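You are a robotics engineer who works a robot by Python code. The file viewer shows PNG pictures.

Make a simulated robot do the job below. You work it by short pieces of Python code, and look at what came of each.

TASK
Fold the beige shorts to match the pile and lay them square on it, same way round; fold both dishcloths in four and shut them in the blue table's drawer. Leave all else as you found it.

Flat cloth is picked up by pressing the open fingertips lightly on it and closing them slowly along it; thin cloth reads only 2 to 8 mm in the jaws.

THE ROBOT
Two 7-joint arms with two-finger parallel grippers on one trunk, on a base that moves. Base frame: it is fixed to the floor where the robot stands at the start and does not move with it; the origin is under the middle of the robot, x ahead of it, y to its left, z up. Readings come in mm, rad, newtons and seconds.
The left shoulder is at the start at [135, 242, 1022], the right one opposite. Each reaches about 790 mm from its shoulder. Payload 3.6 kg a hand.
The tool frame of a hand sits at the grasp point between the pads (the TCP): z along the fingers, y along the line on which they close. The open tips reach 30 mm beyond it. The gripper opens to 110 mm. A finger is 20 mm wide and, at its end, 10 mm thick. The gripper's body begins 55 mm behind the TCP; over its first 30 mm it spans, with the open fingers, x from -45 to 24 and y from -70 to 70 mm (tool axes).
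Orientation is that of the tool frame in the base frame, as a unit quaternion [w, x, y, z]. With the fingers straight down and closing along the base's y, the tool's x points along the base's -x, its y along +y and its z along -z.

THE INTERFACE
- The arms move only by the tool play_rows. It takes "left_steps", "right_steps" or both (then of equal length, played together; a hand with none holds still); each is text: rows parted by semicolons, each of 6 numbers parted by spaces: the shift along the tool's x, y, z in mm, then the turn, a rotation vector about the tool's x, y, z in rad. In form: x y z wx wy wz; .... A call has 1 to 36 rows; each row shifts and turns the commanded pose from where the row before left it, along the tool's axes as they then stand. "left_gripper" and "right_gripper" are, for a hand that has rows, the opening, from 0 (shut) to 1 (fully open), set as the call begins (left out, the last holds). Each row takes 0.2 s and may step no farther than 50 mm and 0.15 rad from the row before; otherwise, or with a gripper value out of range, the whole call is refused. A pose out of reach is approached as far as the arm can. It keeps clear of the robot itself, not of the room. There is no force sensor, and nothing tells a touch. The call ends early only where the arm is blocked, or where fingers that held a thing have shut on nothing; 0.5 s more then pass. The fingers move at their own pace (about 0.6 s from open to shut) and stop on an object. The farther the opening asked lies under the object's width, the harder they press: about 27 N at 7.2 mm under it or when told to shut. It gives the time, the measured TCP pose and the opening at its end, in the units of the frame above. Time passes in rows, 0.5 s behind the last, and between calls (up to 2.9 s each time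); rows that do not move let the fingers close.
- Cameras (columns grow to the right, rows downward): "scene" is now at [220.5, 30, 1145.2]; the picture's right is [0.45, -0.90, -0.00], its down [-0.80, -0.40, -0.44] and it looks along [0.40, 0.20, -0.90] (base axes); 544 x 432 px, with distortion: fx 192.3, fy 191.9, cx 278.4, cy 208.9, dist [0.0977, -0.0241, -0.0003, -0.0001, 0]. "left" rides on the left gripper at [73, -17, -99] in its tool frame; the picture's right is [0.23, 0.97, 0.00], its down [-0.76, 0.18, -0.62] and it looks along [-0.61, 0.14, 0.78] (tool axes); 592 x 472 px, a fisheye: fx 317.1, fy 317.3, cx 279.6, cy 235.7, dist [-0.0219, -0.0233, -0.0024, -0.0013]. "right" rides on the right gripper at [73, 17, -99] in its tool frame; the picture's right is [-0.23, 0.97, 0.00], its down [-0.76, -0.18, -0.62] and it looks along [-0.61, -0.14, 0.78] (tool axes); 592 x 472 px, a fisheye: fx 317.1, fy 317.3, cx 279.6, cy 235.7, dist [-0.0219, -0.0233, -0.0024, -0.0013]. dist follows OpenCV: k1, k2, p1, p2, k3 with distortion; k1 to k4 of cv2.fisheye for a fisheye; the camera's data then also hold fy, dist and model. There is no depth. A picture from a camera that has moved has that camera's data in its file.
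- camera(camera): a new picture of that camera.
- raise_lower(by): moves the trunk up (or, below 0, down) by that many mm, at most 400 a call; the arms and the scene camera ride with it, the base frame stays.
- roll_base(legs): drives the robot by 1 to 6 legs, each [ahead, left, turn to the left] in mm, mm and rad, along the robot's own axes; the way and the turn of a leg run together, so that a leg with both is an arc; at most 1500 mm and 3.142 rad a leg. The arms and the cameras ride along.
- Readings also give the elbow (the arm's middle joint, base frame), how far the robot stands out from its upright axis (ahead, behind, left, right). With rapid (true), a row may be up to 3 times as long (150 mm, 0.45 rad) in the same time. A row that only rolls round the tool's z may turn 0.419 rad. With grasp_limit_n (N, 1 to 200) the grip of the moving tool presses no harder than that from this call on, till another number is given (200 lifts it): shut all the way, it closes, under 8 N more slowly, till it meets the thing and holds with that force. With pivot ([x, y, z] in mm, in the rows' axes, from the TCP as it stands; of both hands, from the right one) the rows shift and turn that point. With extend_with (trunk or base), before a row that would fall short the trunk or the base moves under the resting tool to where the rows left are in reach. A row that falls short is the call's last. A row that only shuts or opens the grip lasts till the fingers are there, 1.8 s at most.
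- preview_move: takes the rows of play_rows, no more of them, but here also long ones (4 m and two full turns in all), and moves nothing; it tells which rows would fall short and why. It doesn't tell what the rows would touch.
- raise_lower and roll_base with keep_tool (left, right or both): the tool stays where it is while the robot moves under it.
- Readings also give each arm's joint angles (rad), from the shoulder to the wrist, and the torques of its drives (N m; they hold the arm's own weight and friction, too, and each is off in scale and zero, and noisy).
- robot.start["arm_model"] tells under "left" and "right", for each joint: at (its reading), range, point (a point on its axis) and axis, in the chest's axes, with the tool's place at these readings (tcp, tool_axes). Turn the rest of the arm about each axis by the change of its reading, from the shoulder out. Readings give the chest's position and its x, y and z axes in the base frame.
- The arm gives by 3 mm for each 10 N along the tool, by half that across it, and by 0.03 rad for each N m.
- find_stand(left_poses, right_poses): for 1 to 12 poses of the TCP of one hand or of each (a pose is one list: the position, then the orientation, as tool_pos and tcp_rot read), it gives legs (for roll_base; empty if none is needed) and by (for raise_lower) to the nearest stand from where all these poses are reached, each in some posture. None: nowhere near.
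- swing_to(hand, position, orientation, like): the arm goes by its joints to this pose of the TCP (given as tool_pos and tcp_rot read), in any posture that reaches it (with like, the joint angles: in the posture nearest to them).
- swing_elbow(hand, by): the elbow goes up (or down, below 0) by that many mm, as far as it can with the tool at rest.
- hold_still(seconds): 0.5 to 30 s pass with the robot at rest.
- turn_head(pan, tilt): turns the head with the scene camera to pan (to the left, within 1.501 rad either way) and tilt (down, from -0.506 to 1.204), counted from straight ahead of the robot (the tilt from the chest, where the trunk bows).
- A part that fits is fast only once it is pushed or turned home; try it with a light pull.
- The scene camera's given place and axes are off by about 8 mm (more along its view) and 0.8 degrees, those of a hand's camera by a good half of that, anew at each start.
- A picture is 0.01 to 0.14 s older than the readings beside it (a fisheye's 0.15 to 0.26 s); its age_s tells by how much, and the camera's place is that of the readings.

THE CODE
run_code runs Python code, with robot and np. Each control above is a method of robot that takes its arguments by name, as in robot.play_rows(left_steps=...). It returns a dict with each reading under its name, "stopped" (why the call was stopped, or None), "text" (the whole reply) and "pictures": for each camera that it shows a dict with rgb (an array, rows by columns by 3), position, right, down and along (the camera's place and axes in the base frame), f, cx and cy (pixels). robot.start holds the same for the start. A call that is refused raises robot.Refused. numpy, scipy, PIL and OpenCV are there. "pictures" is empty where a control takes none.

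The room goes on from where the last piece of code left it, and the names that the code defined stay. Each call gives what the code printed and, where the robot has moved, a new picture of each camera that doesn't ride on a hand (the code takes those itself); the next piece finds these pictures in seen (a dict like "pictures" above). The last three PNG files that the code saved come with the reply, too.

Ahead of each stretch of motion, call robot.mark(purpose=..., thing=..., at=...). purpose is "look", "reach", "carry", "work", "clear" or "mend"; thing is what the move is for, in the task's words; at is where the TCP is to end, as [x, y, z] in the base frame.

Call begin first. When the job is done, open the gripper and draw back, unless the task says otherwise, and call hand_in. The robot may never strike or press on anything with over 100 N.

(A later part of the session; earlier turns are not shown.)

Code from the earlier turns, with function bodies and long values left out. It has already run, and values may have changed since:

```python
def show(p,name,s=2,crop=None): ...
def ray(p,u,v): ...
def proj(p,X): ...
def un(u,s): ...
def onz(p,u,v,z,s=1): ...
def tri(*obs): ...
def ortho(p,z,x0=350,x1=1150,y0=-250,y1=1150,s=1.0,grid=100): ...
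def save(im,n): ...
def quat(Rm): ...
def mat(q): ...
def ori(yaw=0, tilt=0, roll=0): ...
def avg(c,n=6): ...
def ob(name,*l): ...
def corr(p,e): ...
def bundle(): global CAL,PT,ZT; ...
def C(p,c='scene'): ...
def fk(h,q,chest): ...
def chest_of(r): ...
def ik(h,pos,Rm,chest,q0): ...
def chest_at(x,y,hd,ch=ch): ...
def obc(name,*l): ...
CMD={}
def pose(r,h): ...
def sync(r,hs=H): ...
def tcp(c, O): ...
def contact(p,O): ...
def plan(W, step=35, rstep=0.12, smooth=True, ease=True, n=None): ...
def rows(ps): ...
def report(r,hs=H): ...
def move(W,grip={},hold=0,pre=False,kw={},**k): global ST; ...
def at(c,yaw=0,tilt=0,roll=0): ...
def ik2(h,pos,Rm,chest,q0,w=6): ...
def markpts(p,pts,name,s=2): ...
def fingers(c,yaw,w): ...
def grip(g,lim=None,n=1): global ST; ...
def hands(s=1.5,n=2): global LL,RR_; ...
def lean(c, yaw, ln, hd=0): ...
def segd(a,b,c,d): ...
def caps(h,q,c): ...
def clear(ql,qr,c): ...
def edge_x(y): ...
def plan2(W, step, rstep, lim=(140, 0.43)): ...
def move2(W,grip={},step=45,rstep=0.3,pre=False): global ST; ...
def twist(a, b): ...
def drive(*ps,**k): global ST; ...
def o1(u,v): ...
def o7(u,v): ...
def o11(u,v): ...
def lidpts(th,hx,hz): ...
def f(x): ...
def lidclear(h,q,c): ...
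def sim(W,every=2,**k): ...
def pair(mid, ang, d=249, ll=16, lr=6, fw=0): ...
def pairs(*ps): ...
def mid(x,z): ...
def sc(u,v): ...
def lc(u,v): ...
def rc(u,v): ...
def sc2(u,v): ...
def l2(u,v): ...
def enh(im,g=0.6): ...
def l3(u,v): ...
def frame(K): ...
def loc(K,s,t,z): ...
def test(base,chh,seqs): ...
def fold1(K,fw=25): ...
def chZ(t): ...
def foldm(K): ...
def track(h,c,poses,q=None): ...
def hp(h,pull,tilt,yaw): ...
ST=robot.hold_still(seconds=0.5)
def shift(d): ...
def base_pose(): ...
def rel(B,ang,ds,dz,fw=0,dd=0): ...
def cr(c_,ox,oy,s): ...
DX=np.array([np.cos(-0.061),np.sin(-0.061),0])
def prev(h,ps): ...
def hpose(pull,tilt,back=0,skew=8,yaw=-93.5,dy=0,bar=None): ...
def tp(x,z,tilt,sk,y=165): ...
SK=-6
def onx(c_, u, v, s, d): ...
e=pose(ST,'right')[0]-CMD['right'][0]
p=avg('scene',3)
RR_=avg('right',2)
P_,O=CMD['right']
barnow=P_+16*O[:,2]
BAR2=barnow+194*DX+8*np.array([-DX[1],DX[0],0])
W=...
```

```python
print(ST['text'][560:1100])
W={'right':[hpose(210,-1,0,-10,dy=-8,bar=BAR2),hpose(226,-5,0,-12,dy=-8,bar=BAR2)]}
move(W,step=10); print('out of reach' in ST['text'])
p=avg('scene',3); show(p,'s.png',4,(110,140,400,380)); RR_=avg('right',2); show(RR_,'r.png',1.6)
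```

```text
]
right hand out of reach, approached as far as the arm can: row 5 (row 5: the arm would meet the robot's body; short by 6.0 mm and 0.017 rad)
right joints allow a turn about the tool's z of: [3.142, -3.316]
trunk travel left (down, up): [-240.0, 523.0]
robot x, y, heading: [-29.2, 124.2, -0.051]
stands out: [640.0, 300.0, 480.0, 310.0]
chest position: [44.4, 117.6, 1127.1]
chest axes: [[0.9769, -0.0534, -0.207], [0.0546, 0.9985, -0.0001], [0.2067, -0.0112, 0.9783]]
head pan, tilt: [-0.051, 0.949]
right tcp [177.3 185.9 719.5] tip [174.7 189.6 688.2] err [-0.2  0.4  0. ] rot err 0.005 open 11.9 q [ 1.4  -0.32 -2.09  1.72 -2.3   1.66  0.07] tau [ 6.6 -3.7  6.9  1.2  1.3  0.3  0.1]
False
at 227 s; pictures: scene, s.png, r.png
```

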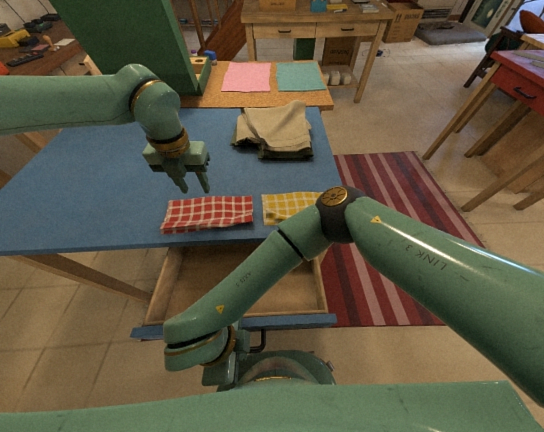

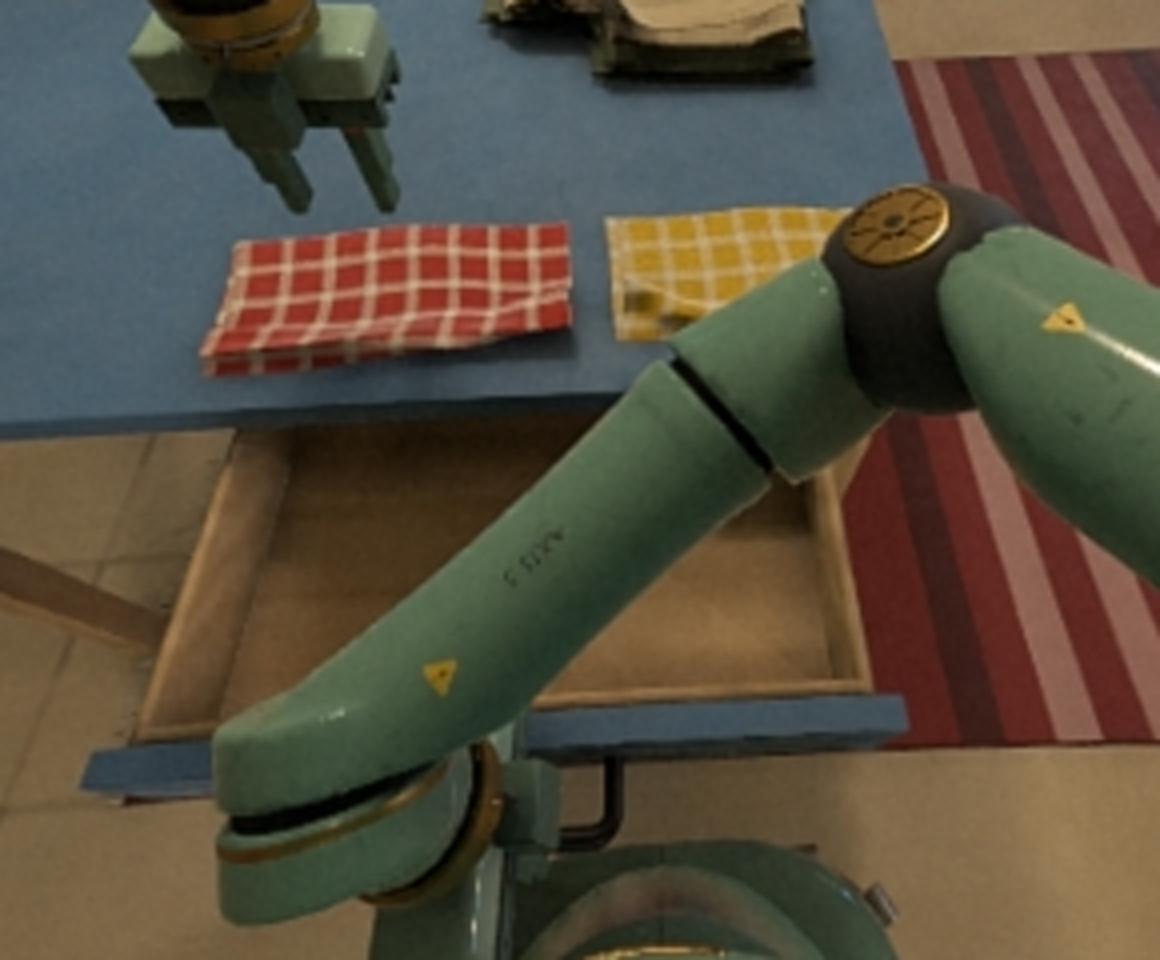

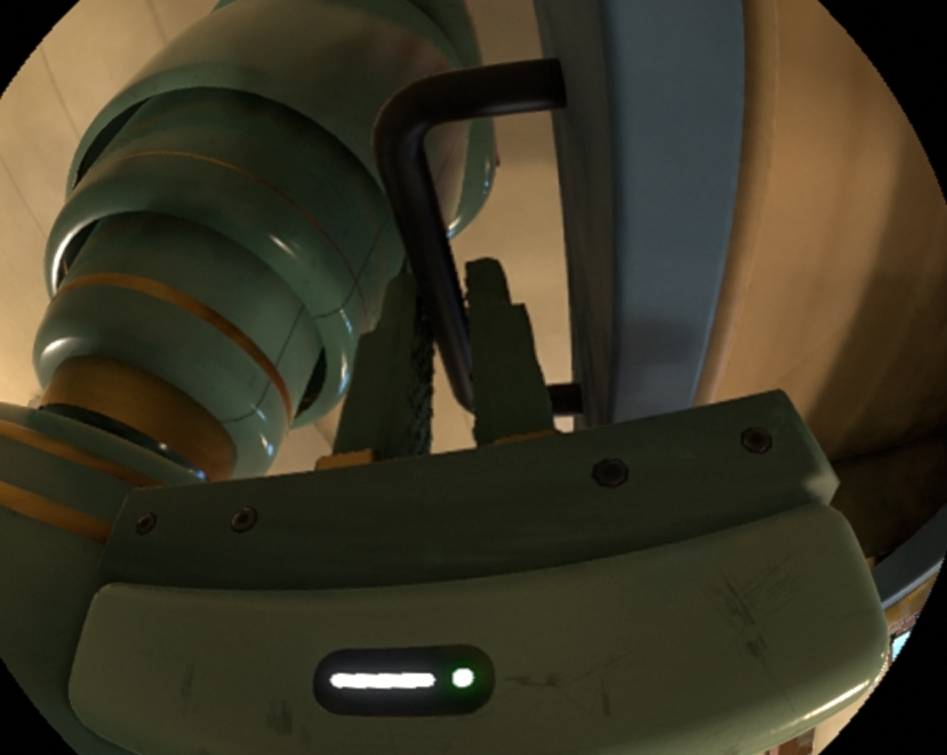

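```python
LL=avg('left',3); L6=C(LL,'left'); S6=C(p)
save(np.hstack([ortho(L6,785,430,620,120,430,2.4,20),ortho(S6,785,430,620,120,430,2.4,20)]),'o.png')
P_,O=CMD['right']
Wr={'right':[(P_+[3,0,45],O),(P_+[22,-6,85],O),lean([300,115,840],-120,8,-30),lean([430,30,872],-160,3,0),lean([500,-15,872],-185,0,0)]}
sim(Wr,every=3,step=35,rstep=0.14); move(Wr,step=35,rstep=0.14,pre=True)
```

```text
0 [[175.0, 179.0, 690.0]] lid (513, 'cam') arms (210, 'body', 'fore') {'right': np.float64(0.3)} [ 349.  510. 1150.]
3 [[188.0, 176.0, 763.0]] lid (513, 'cam') arms (191, 'body', 'fore') {'right': np.float64(0.2)} [ 349.  510. 1150.]
6 [[257.0, 142.0, 821.0]] lid (513, 'cam') arms (150, 'body', 'cam') {'right': np.float64(0.1)} [ 349.  510. 1150.]
9 [[334.0, 93.0, 852.0]] lid (513, 'cam') arms (90, 'body', 'cam') {'right': np.float64(0.0)} [ 349.  510. 1150.]
12 [[408.0, 44.0, 871.0]] lid (513, 'cam') arms (116, 'body', 'cam') {'right': np.float64(0.0)} [ 349.  510. 1150.]
15 [[475.0, 1.0, 872.0]] lid (513, 'cam') arms (132, 'body', 'body') {'right': np.float64(0.0)} [ 349.  510. 1150.]
17 [[500.0, -15.0, 872.0]] lid (513, 'cam') arms (143, 'body', 'body') {'right': np.float64(0.0)} [ 349.  510. 1150.]
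17 rows: right hand would fall short: row 1, 2, 3, 4, 5 (row 1: the arm would meet the robot's body; short by 4.0 mm and 0.0 rad; another posture of the arm reaches the last pose; with extend_with the robot looks for a place from which the rows are in reach)
at 227 s; pictures: scene, o.png
```

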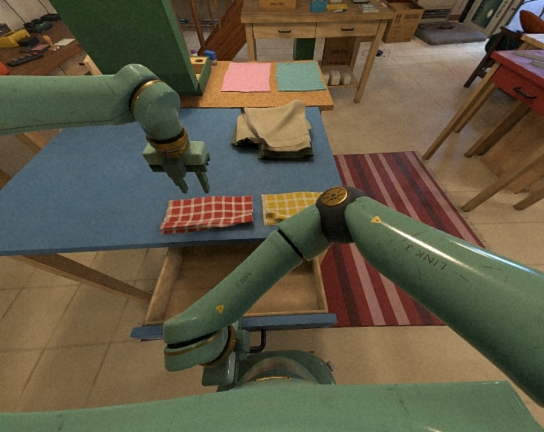

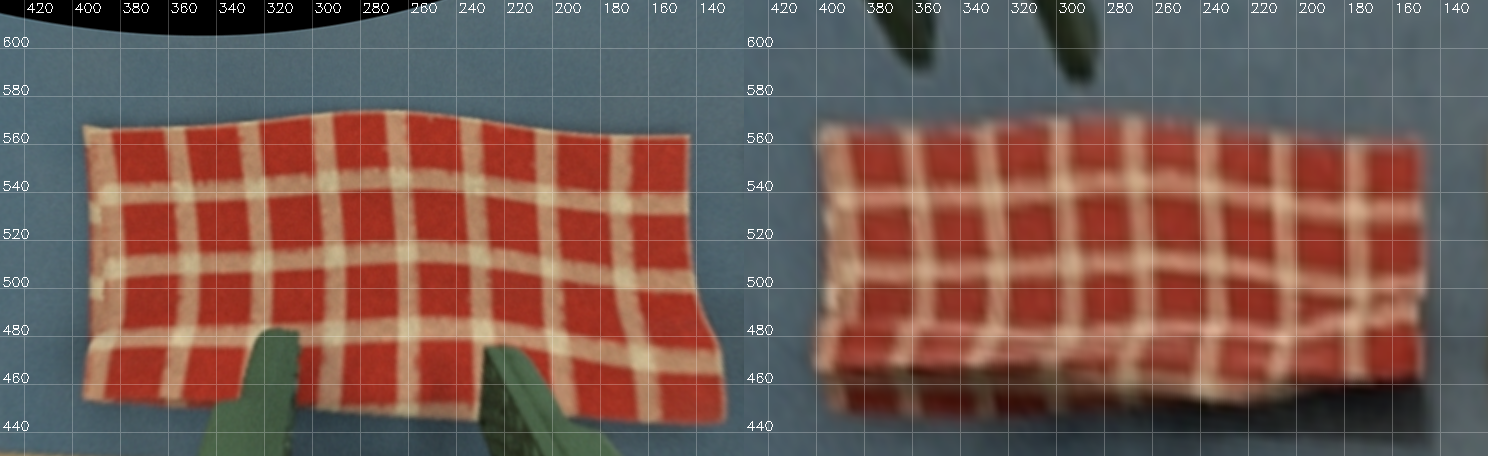

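```python
def tpo(x,y,z,tilt,sk): 
    O=hpose(0,tilt,0,sk)[1]; return np.array([x,y,z])-30*O[:,2],O
print(P_+30*O[:,2])
for t1,t2 in ((-8,-11),(-10,-14),(-12,-17)):
    Wr={'right':[tpo(177,179,712,t1,-13),tpo(184,178,742,t2,-13),tpo(225,165,790,t2/2-2,-10),lean([320,105,845],-122,4,-30),lean([430,30,872],-160,2,0),lean([500,-15,872],-185,0,0)]}
    move(Wr,step=30,rstep=0.14,pre=True)
```

```text
[174.564 179.472 690.245]
19 rows: every row is in reach
19 rows: every row is in reach
19 rows: every row is in reach
at 227 s; pictures: scene
```

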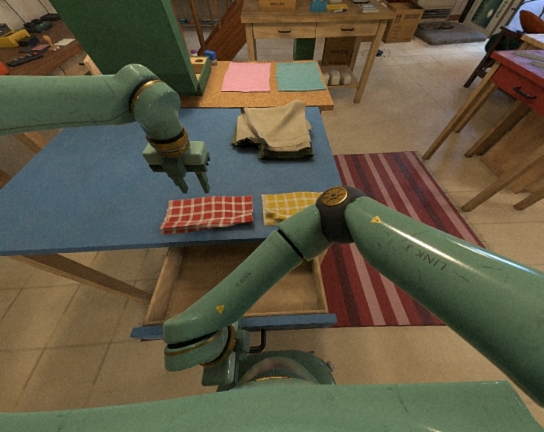

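```python
robot.mark(purpose='clear',thing="blue table's drawer",at=[230,165,820])
grip({'right':22})
Wr=[tpo(177,179,712,-8,-13),tpo(184,178,742,-11,-13),tpo(225,165,790,-7.5,-10),lean([320,105,845],-122,4,-30),lean([430,30,872],-160,2,0),lean([495,-15,872],-185,0,0)]
l0=CMD['left'][0]+30*CMD['left'][1][:,2]; l1=np.array([506,267.5,797])
Wl=[lean(l0+(l1-l0)*a,176+2.5*a,0,0) for a in (0.02,0.05,0.15,0.45,0.8,1)]
W={'left':Wl,'right':Wr}
sim(W,every=3,step=30,rstep=0.14)
robot.mark(purpose='reach',thing='red dishcloth',at=[502,268,812])
move(W,grip={'left':62},step=30,rstep=0.14); print('out of reach' in ST['text'])
p=avg('scene',3); show(p,'s.png',4,(110,140,400,380)); hands(1.4,2)
R7=C(RR_,'right'); L7=C(LL,'left'); S7=C(p)
save(np.hstack([ortho(L7,785,430,620,120,430,2.4,20),ortho(R7,785,410,600,-170,140,2.4,20)]),'o.png')
```

```text
right tcp [176.8 186.1 720.2] tip [174.2 189.8 688.9] err [-0.7  0.6  0.7] rot err 0.006 open 21.8 q [ 1.4  -0.32 -2.08  1.72 -2.3   1.66  0.08] tau [ 7.8 -2.8  7.   0.4  0.4 -0.  -0. ]
dt 0.6
0 [[520.0, 278.0, 872.0], [175.0, 179.0, 690.0]] lid (510, 'cam') arms (213, 'body', 'fore') {'left': np.float64(0.0), 'right': np.float64(0.3)} [ 351.  508. 1140.]
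3 [[519.0, 277.0, 867.0], [188.0, 177.0, 749.0]] lid (511, 'cam') arms (183, 'body', 'fore') {'left': np.float64(0.0), 'right': np.float64(0.2)} [ 351.  508. 1137.]
6 [[517.0, 276.0, 857.0], [244.0, 156.0, 804.0]] lid (515, 'cam') arms (161, 'body', 'cam') {'left': np.float64(0.0), 'right': np.float64(0.1)} [ 352.  507. 1132.]
9 [[514.0, 274.0, 841.0], [308.0, 113.0, 840.0]] lid (521, 'cam') arms (97, 'body', 'cam') {'left': np.float64(0.0), 'right': np.float64(0.0)} [ 352.  505. 1123.]
12 [[511.0, 272.0, 826.0], [371.0, 70.0, 862.0]] lid (527, 'cam') arms (90, 'body', 'cam') {'left': np.float64(0.0), 'right': np.float64(0.0)} [ 353.  504. 1115.]
15 [[509.0, 269.0, 811.0], [434.0, 27.0, 872.0]] lid (532, 'cam') arms (127, 'body', 'body') {'left': np.float64(0.0), 'right': np.float64(0.0)} [ 354.  502. 1107.]
18 [[506.0, 268.0, 799.0], [487.0, -9.0, 872.0]] lid (537, 'cam') arms (139, 'body', 'body') {'left': np.float64(0.0), 'right': np.float64(0.0)} [ 354.  500. 1101.]
19 [[506.0, 268.0, 797.0], [495.0, -15.0, 872.0]] lid (537, 'cam') arms (144, 'body', 'body') {'left': np.float64(0.0), 'right': np.float64(0.0)} [ 354.  500. 1100.]
left tcp [502.6 268.7 829.9] tip [501.9 268.7 799.9] err [-3.4  1.2  2.9] rot err 0.006 open 61.7 q [ 1.76  0.62 -1.88  1.67 -2.05  1.49  0.65] tau [16.4  0.5  7.4  0.3 -0.  -0.  -0. ]
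right tcp [493.5 -17.3 901.1] tip [494.2 -17.3 871.1] err [-1.5 -2.3 -0.9] rot err 0.009 open 21.8 q [ 1.73  0.48 -1.6   1.61 -2.19  1.84  0.6 ] tau [15.7  0.1  7.4 -0.8  0.  -0.2 -0. ]
False
at 232 s; pictures: scene, s.png, h.png, o.png
```

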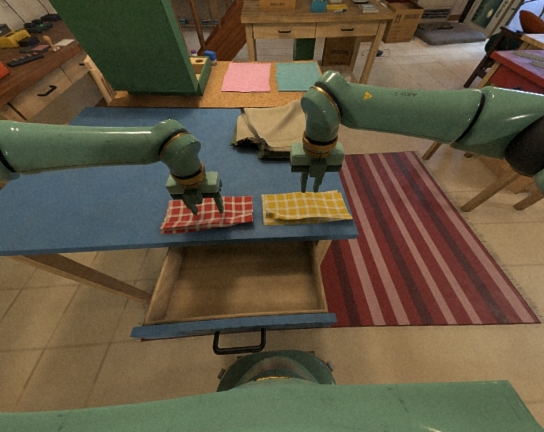

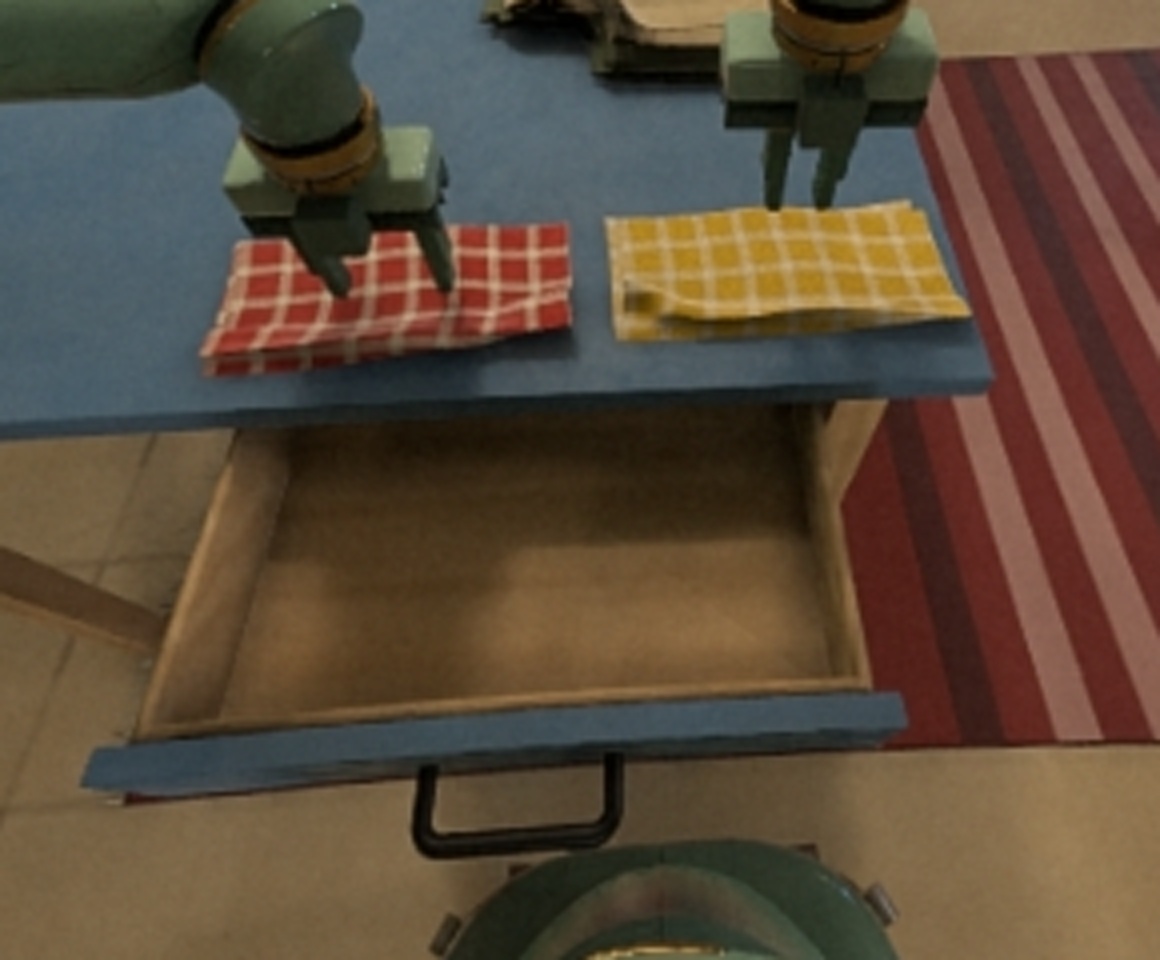

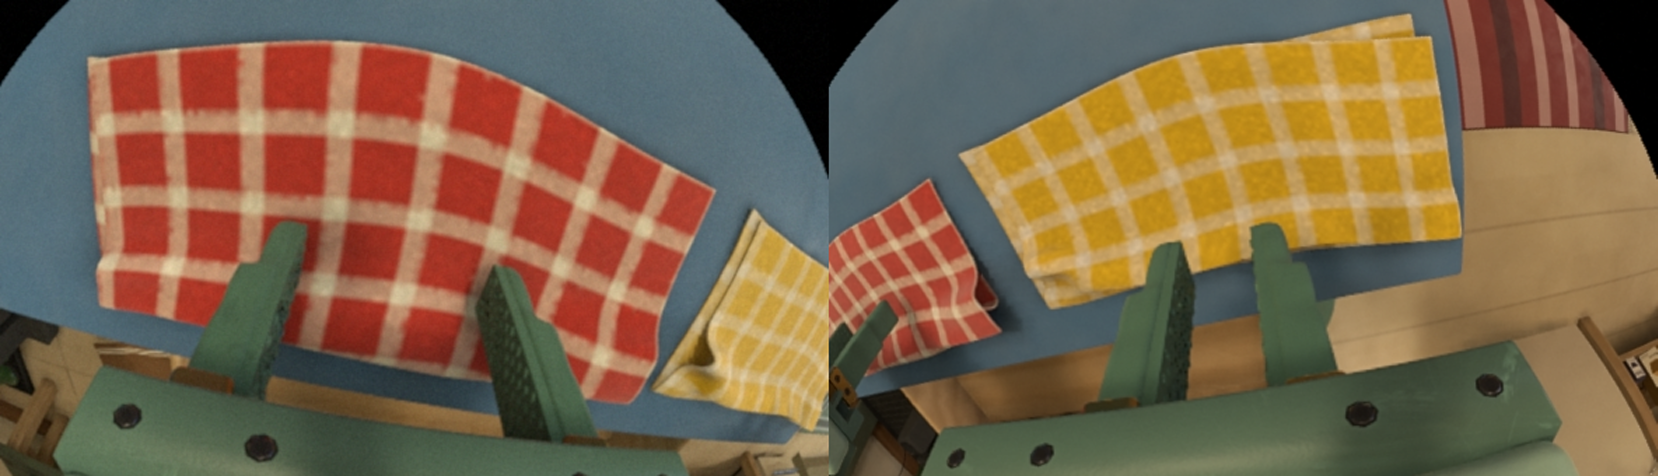

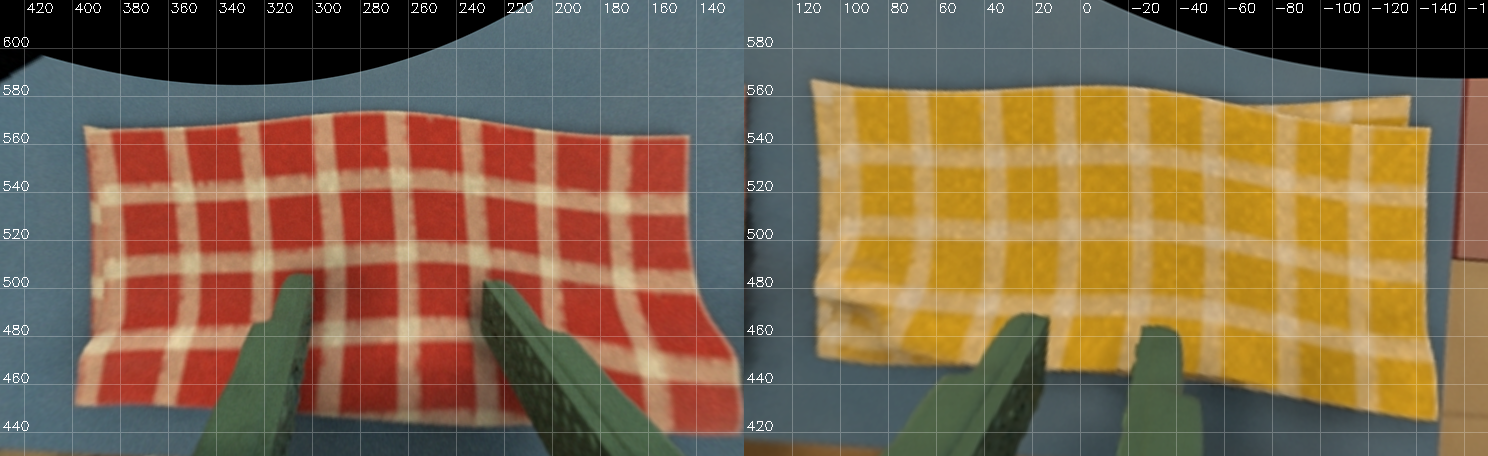

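```python
move(shift({'left':[-1,-2,-19.5]}),step=8)
e=pose(ST,'left')[0][2]-CMD['left'][0][2]-2.9; print('pressed',e)
move(shift({'left':[0,0,float(np.clip(e-3.8,-3,4))]}),grip={'left':0},kw={'grasp_limit_n':7},step=7,ease=False,hold=10)
p=avg('scene',3); show(p,'s.png',7,(140,170,280,260)); hands(1.4,2)
```

```text
left tcp [501.3 266.6 813. ] tip [500.6 266.6 783. ] err [-3.7  1.1  5.5] rot err 0.004 open 61.7 q [ 1.73  0.6  -1.88  1.65 -2.07  1.46  0.67] tau [13.7 -0.   5.6 -0.2 -0.2 -0.3 -0.1]
pressed 2.6
left tcp [501.5 265.5 813.2] tip [500.5 265.5 783.2] err [-3.5  0.   6.9] rot err 0.006 open 28.4 q [ 1.73  0.6  -1.88  1.65 -2.07  1.46  0.67] tau [12.2  0.9  4.6  0.4 -0.1 -0.1 -0. ]
at 236 s; pictures: scene, s.png, h.png
```

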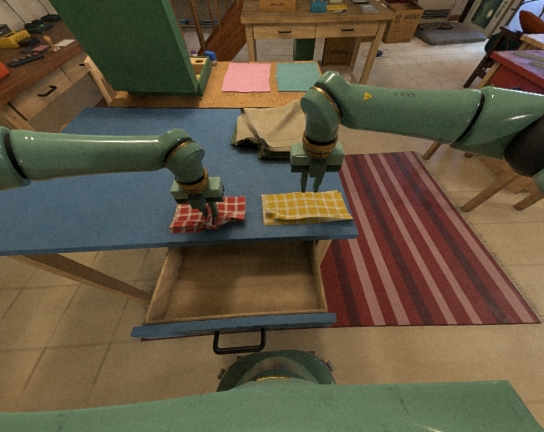

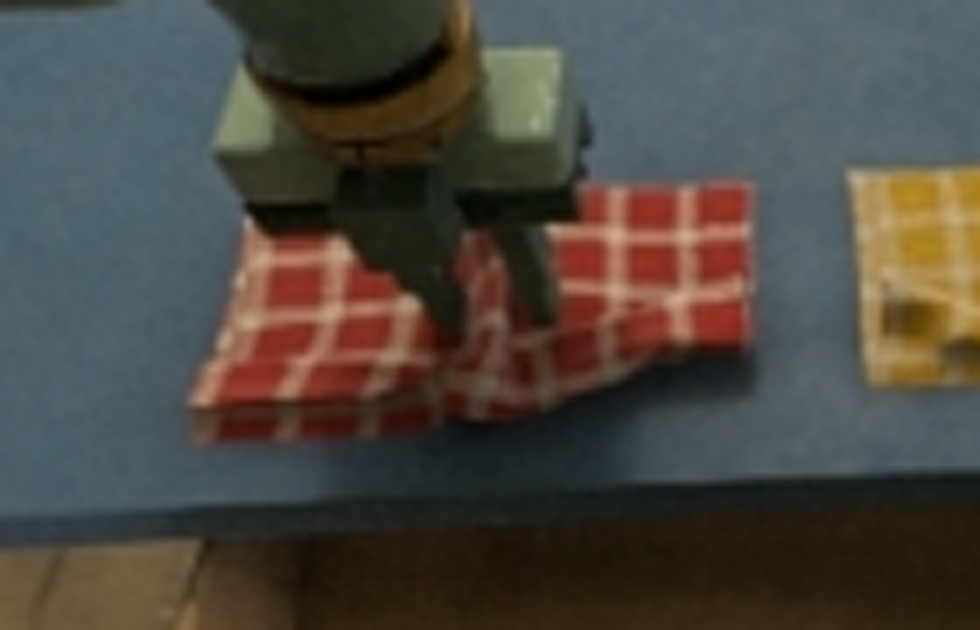

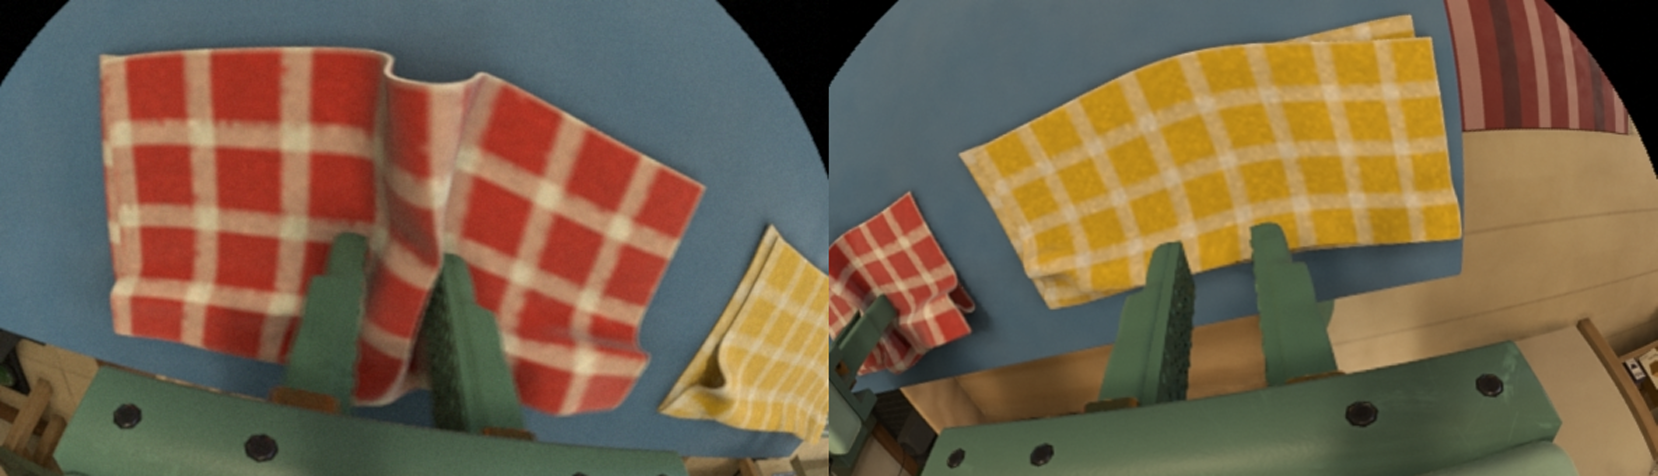

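```python
grip({'left':0},lim=12)
b7=cr(S7,110,140,4)
for n,u,v,z in (('L top front',148,724,730),('L top far',238,440,730),('R top front',860,678,730),('R top far',815,440,730),('front top L',100,748,733),('front top R',900,695,733)):
    print(n,onz(*b7(u,v)[:3],z).round())
for z in (665,675,685):
    print(z,[onz(*b7(u,v)[:3],z).round().tolist() for u,v in ((222,712),(280,500),(830,672),(803,480))])
hands(1.4,2)
```

```text
left tcp [501.6 266.2 813.2] tip [501.9 266.1 783.2] err [-3.4  0.7  6.9] rot err 0.005 open 9.8 q [ 1.73  0.6  -1.88  1.64 -2.06  1.46  0.67] tau [11.5 -0.4  4.7  0.3 -0.1 -0.3 -0. ]
dt 2.3
L top front [253. 398. 730.]
L top far [427. 391. 730.]
R top front [227. -16. 730.]
R top far [379. -23. 730.]
front top L [244. 419. 733.]
front top R [216. -37. 733.]
665 [[266.0, 390.0, 665.0], [405.0, 383.0, 665.0], [241.0, -12.0, 665.0], [375.0, -22.0, 665.0]]
675 [[264.0, 385.0, 675.0], [401.0, 379.0, 675.0], [239.0, -10.0, 675.0], [371.0, -20.0, 675.0]]
685 [[262.0, 380.0, 685.0], [397.0, 374.0, 685.0], [238.0, -8.0, 685.0], [367.0, -18.0, 685.0]]
at 238 s; pictures: scene, h.png
```

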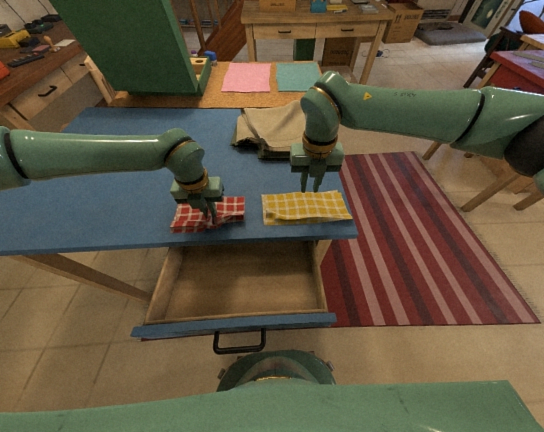

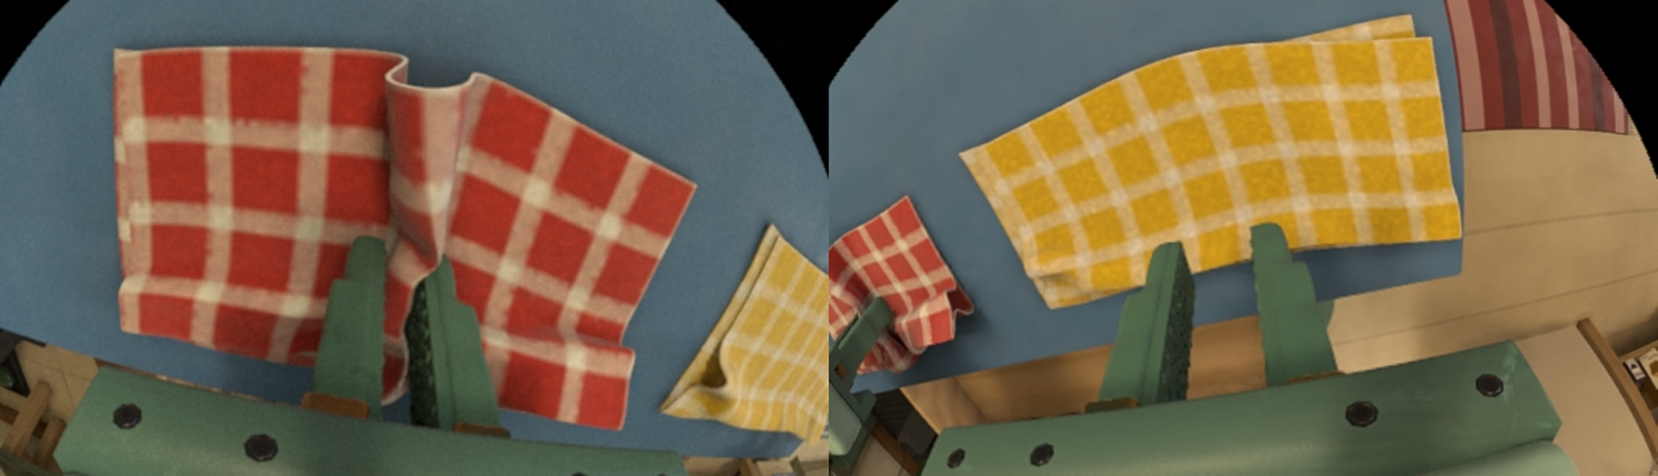

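```python
robot.mark(purpose='work',thing='red dishcloth',at=[495,268,930])
t0=CMD['left'][0]+30*CMD['left'][1][:,2]; yL=178.5
W={'left':[lean(t0+[0,0,4],yL,0),lean(t0+[0,0,40],yL,0),lean(t0+[-8,0,122],yL,0)]}
move(W,grip={'left':0},step=18,kw={'grasp_limit_n':200})
p=avg('scene',3); show(p,'s.png',7,(130,130,290,260)); hands(1.4,2)
```

```text
left tcp [493.2 266.5 931.2] tip [492.2 266.4 901.2] err [-3.8  1.   2.9] rot err 0.008 open 3.8 q [ 1.96  0.66 -1.82  1.77 -1.96  1.68  0.6 ] tau [15.3 -0.6  7.6 -0.8 -0.  -0.1 -0. ]
at 241 s; pictures: scene, s.png, h.png
```

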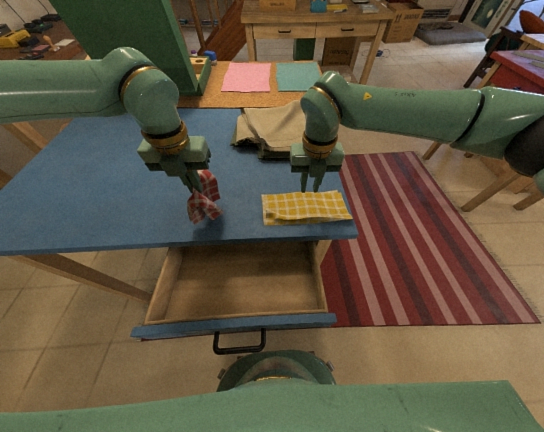

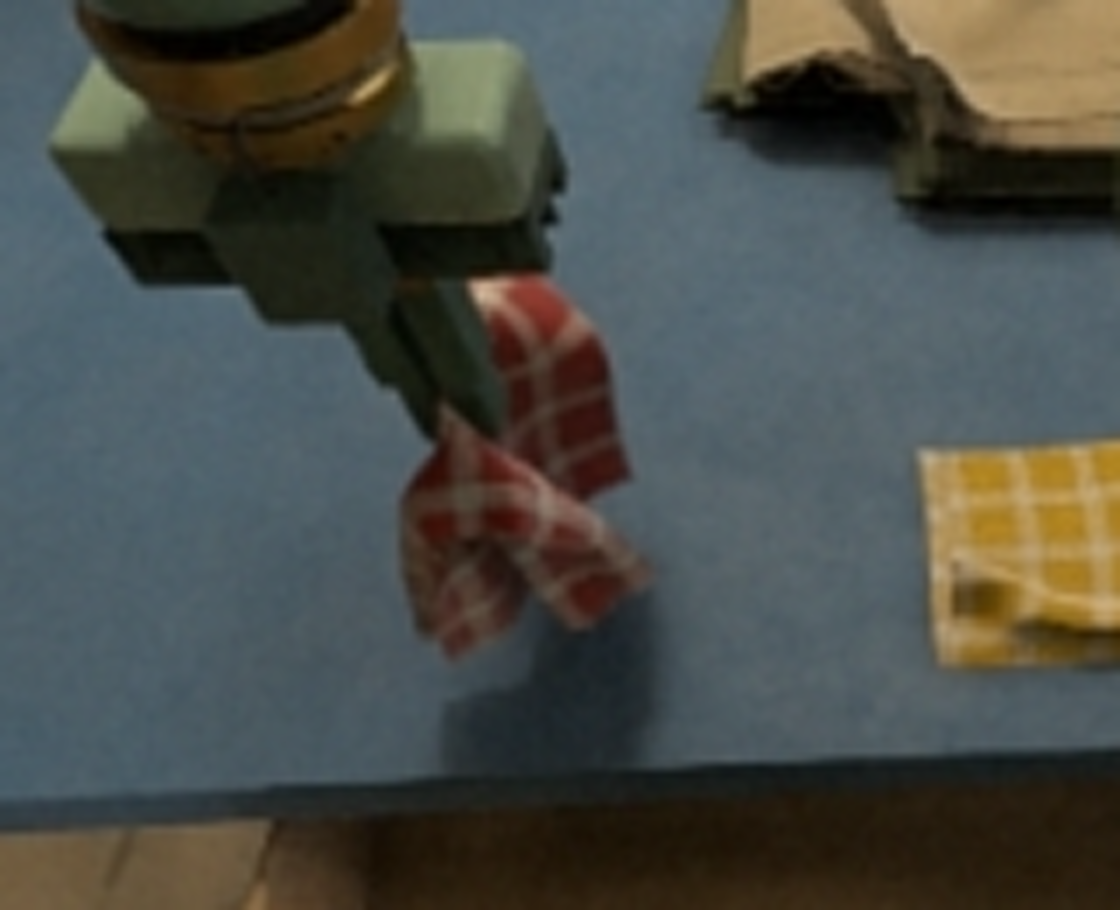

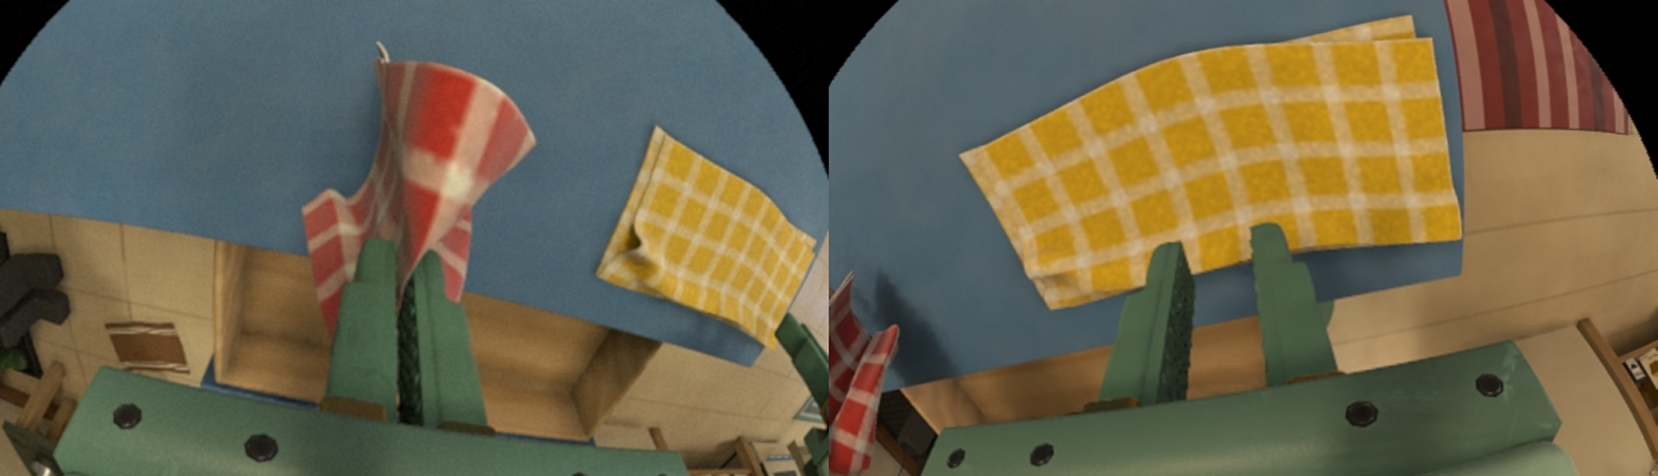

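```python
LL=avg('left',4); RR_=avg('right',3); p=avg('scene',6)
L8=C(LL,'left'); R8=C(RR_,'right'); S8=C(p)
show(enh(LL['rgb'],0.8),'l.png',4,(120,10,490,330)); show(enh(p['rgb'],0.7),'s.png',6,(125,160,345,345)); show(enh(RR_['rgb'],0.8),'r.png',5,(0,170,160,400))
```

```text
at 241 s; pictures: l.png, s.png, r.png
```

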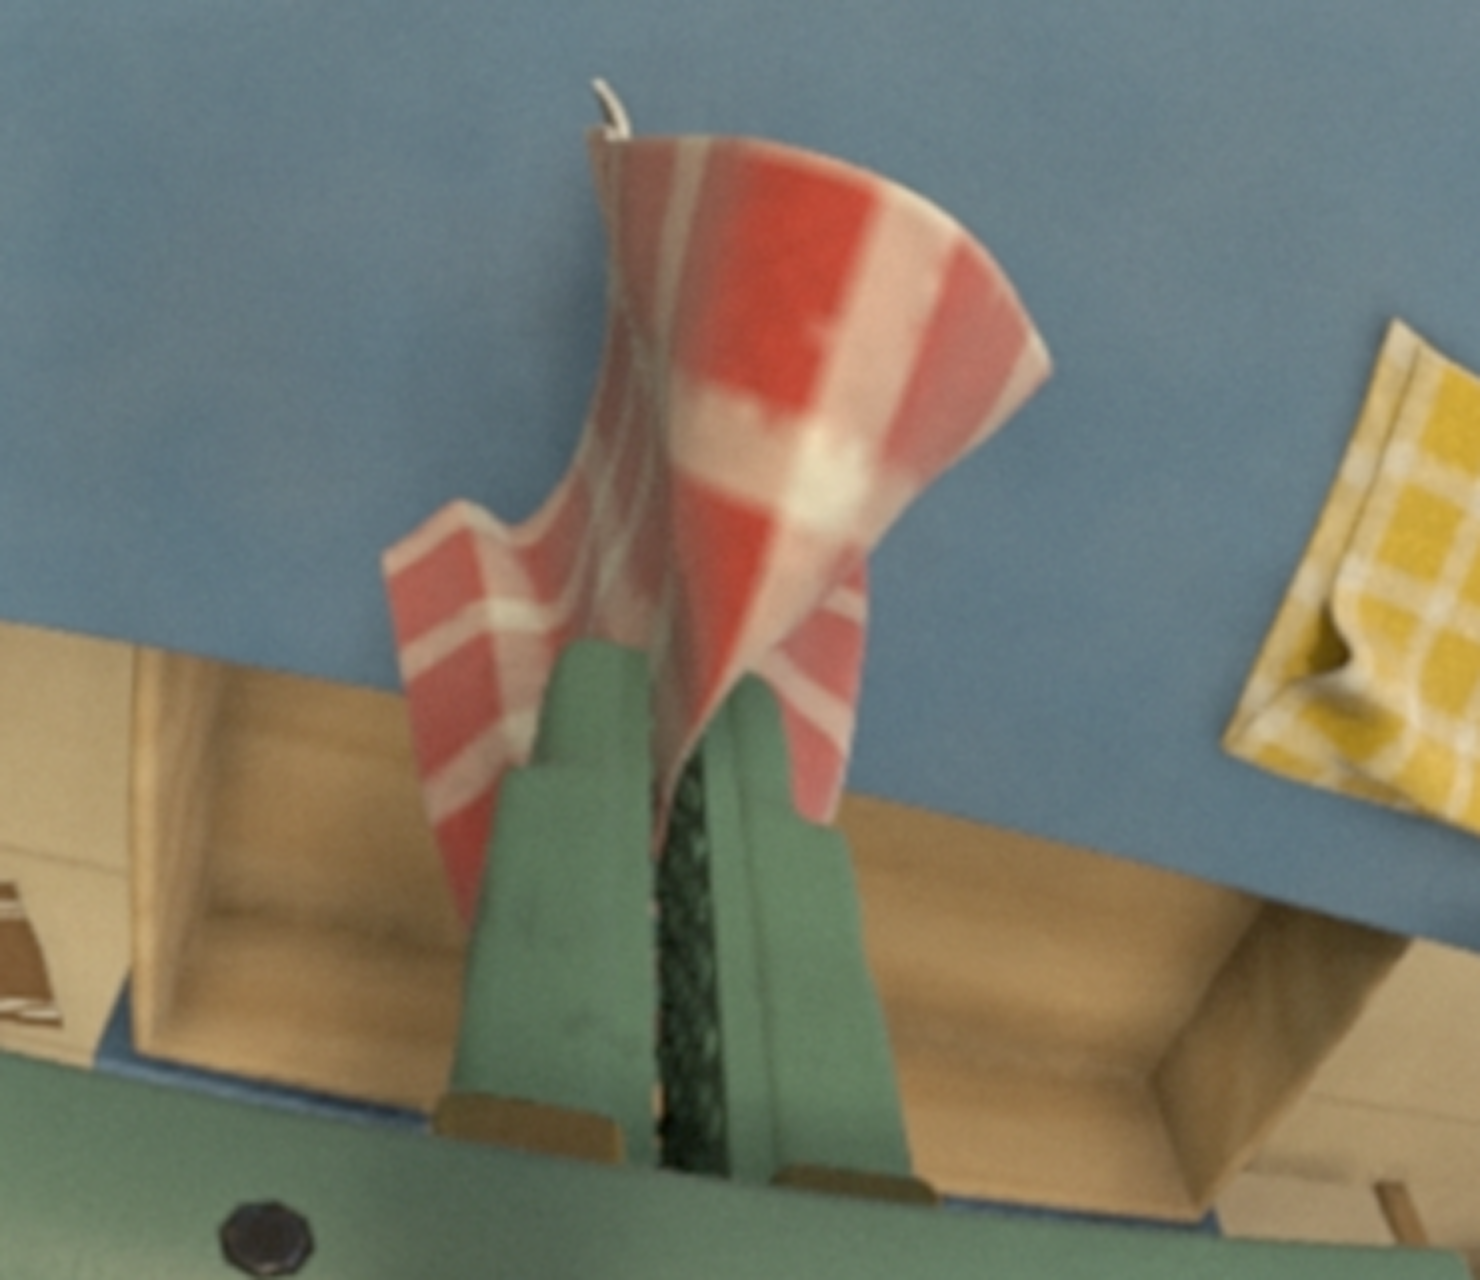

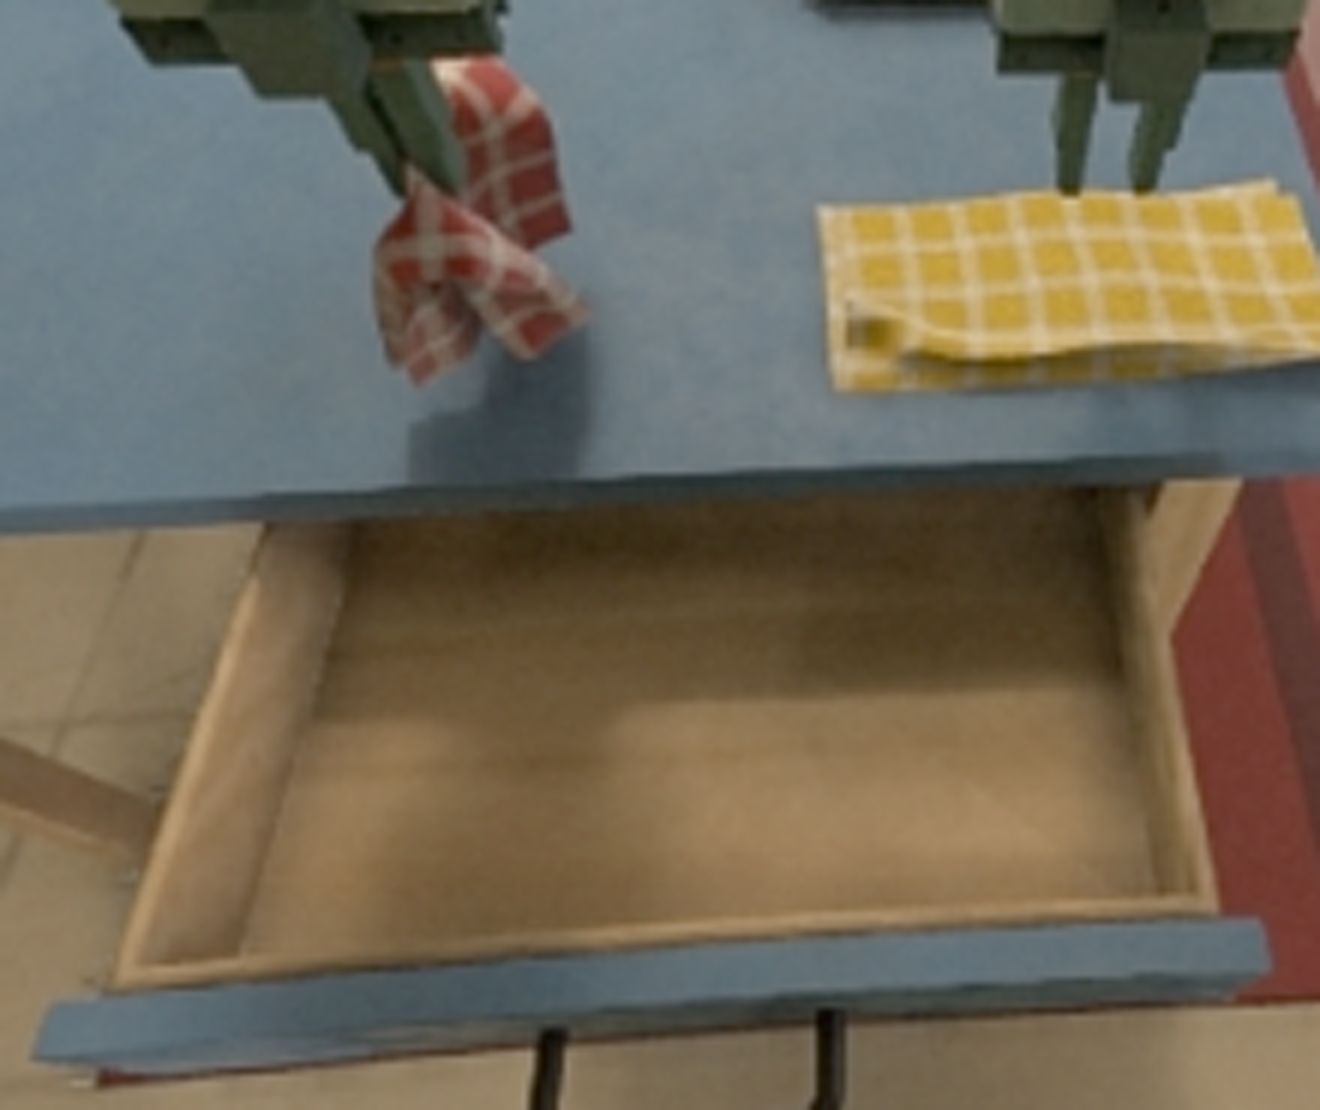

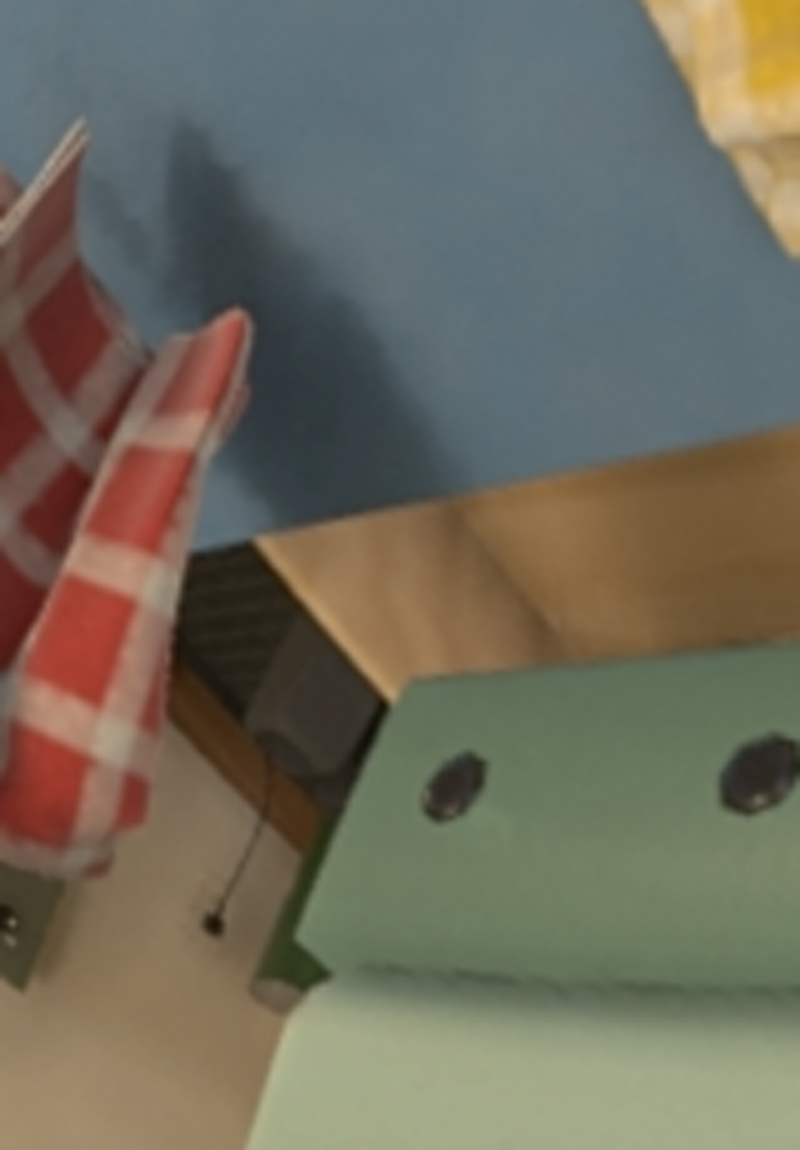

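```python
l8=cr(L8,120,10,4); s8=cr(S8,125,160,6); r8=cr(R8,0,170,5)
def planeline(a,b):
    o,d1=ray(*a[:3]); _,d2=ray(*b[:3]); n=np.cross(d1,d2); return o,n/np.linalg.norm(n)
def hit(o_n,a):
    o,d=ray(*a[:3]); return (o+d*((o_n[0]-o)@o_n[1])/(d@o_n[1])).round(1)
print('box top front-left',tri(s8(125,975),l8(148,1045)),'front-right',tri(s8(1205,905),l8(1205,1212)))
print('floor right edge',hit(planeline(s8(1163,890),s8(1105,530)),l8(1153,1075)),hit(planeline(s8(1163,890),s8(1105,530)),l8(1262,905)))
print('floor left edge',hit(planeline(s8(243,955),s8(352,530)),l8(203,910)),hit(planeline(s8(243,955),s8(352,530)),r8(462,505)),hit(planeline(s8(243,955),s8(352,530)),r8(565,655)))
print('left wall top',hit(planeline(s8(125,970),s8(250,575)),r8(262,540)),hit(planeline(s8(125,970),s8(250,575)),r8(395,700)))
print('R half open corner',tri(s8(572,230),r8(83,122)),tri(s8(572,230),l8(598,80)))
print('R half spine corner',tri(s8(592,312),r8(240,310)),tri(s8(530,360),r8(245,400)))
print('L half',tri(s8(385,360),l8(385,555)),tri(s8(420,385),l8(385,555)))
print('cone',tri(s8(540,105),l8(1050,368)))
```

```text
box top front-left (array([248.6, 390.4, 741.3]), [2.6, 2.6]) front-right (array([225.6, -20. , 738.8]), [5.3, 5.3])
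floor right edge [239.7 -13.4 673. ] [335.  -19.4 670.3]
floor left edge [256.  385.1 674.1] [330.  393.4 652.2] [260.5 389.  665.9]
left wall top [393.  393.6 732.1] [317.6 395.  734.9]
R half open corner (array([545.9, 241. , 800.7]), [0.6, 0.6]) (array([568.5, 269.5, 769. ]), [19.3, 19.3])
R half spine corner (array([492.6, 227.9, 802. ]), [0.2, 0.2]) (array([471. , 255.9, 796.6]), [0.7, 0.7])
L half (array([468.6, 312.3, 812. ]), [2.7, 2.7]) (array([463.6, 308.5, 795.7]), [3.4, 3.4])
cone (array([543.5, 230.9, 892.2]), [2.1, 2.1])
at 241 s; pictures: none, as the robot has not moved
```

```python
def dp(y,z,ln,x=308,off=(3.6,-1,-2.9),yaw=176.5):
    # tip at measured (x on the line y=250, y, z), fingertips leaning toward -y by ln
    return lean(np.array([x+(y-250)*0.061,y,z])+off,yaw,ln,-93.5)
W1={'left':[dp(222,904,6,405),dp(172,885,16,335),dp(145,825,25,310),dp(150,785,28)]}
W2={'left':[dp(195,768,28),dp(245,733,26),dp(290,694,22)]}
Wall={'left':W1['left']+W2['left']}
sim(Wall,every=3,step=25); move(Wall,step=25,pre=True)
```

```text
0 [[497.0, 266.0, 898.0]] lid (530, 'cam') arms (132, 'body', 'body') {'left': np.float64(0.0)} [ 348.  510. 1157.]
3 [[450.0, 244.0, 901.0]] lid (578, 'cam') arms (124, 'body', 'body') {'left': np.float64(0.0)} [ 341.  522. 1153.]
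6 [[389.0, 210.0, 900.0]] lid (641, 'cam') arms (128, 'body', 'body') {'left': np.float64(0.1)} [ 340.  525. 1146.]
9 [[334.0, 171.0, 882.0]] lid (701, 'cam') arms (145, 'body', 'body') {'left': np.float64(0.2)} [ 345.  519. 1126.]
12 [[307.0, 144.0, 824.0]] lid (722, 'elbow') arms (153, 'cam', 'body') {'left': np.float64(0.3)} [ 340.  520. 1074.]
15 [[307.0, 168.0, 773.0]] lid (742, 'cam') arms (194, 'body', 'body') {'left': np.float64(0.3)} [ 302.  553. 1030.]
18 [[311.0, 231.0, 740.0]] lid (735, 'cam') arms (244, 'body', 'body') {'left': np.float64(0.2)} [ 251.  598. 1023.]
21 [[314.0, 281.0, 698.0]] lid (736, 'cam') arms (290, 'body', 'body') {'left': np.float64(0.1)} [ 224.  613. 1018.]
22 [[314.0, 289.0, 691.0]] lid (737, 'cam') arms (298, 'body', 'body') {'left': np.float64(0.1)} [ 220.  615. 1017.]
22 rows: every row is in reach
at 241 s; pictures: scene
```

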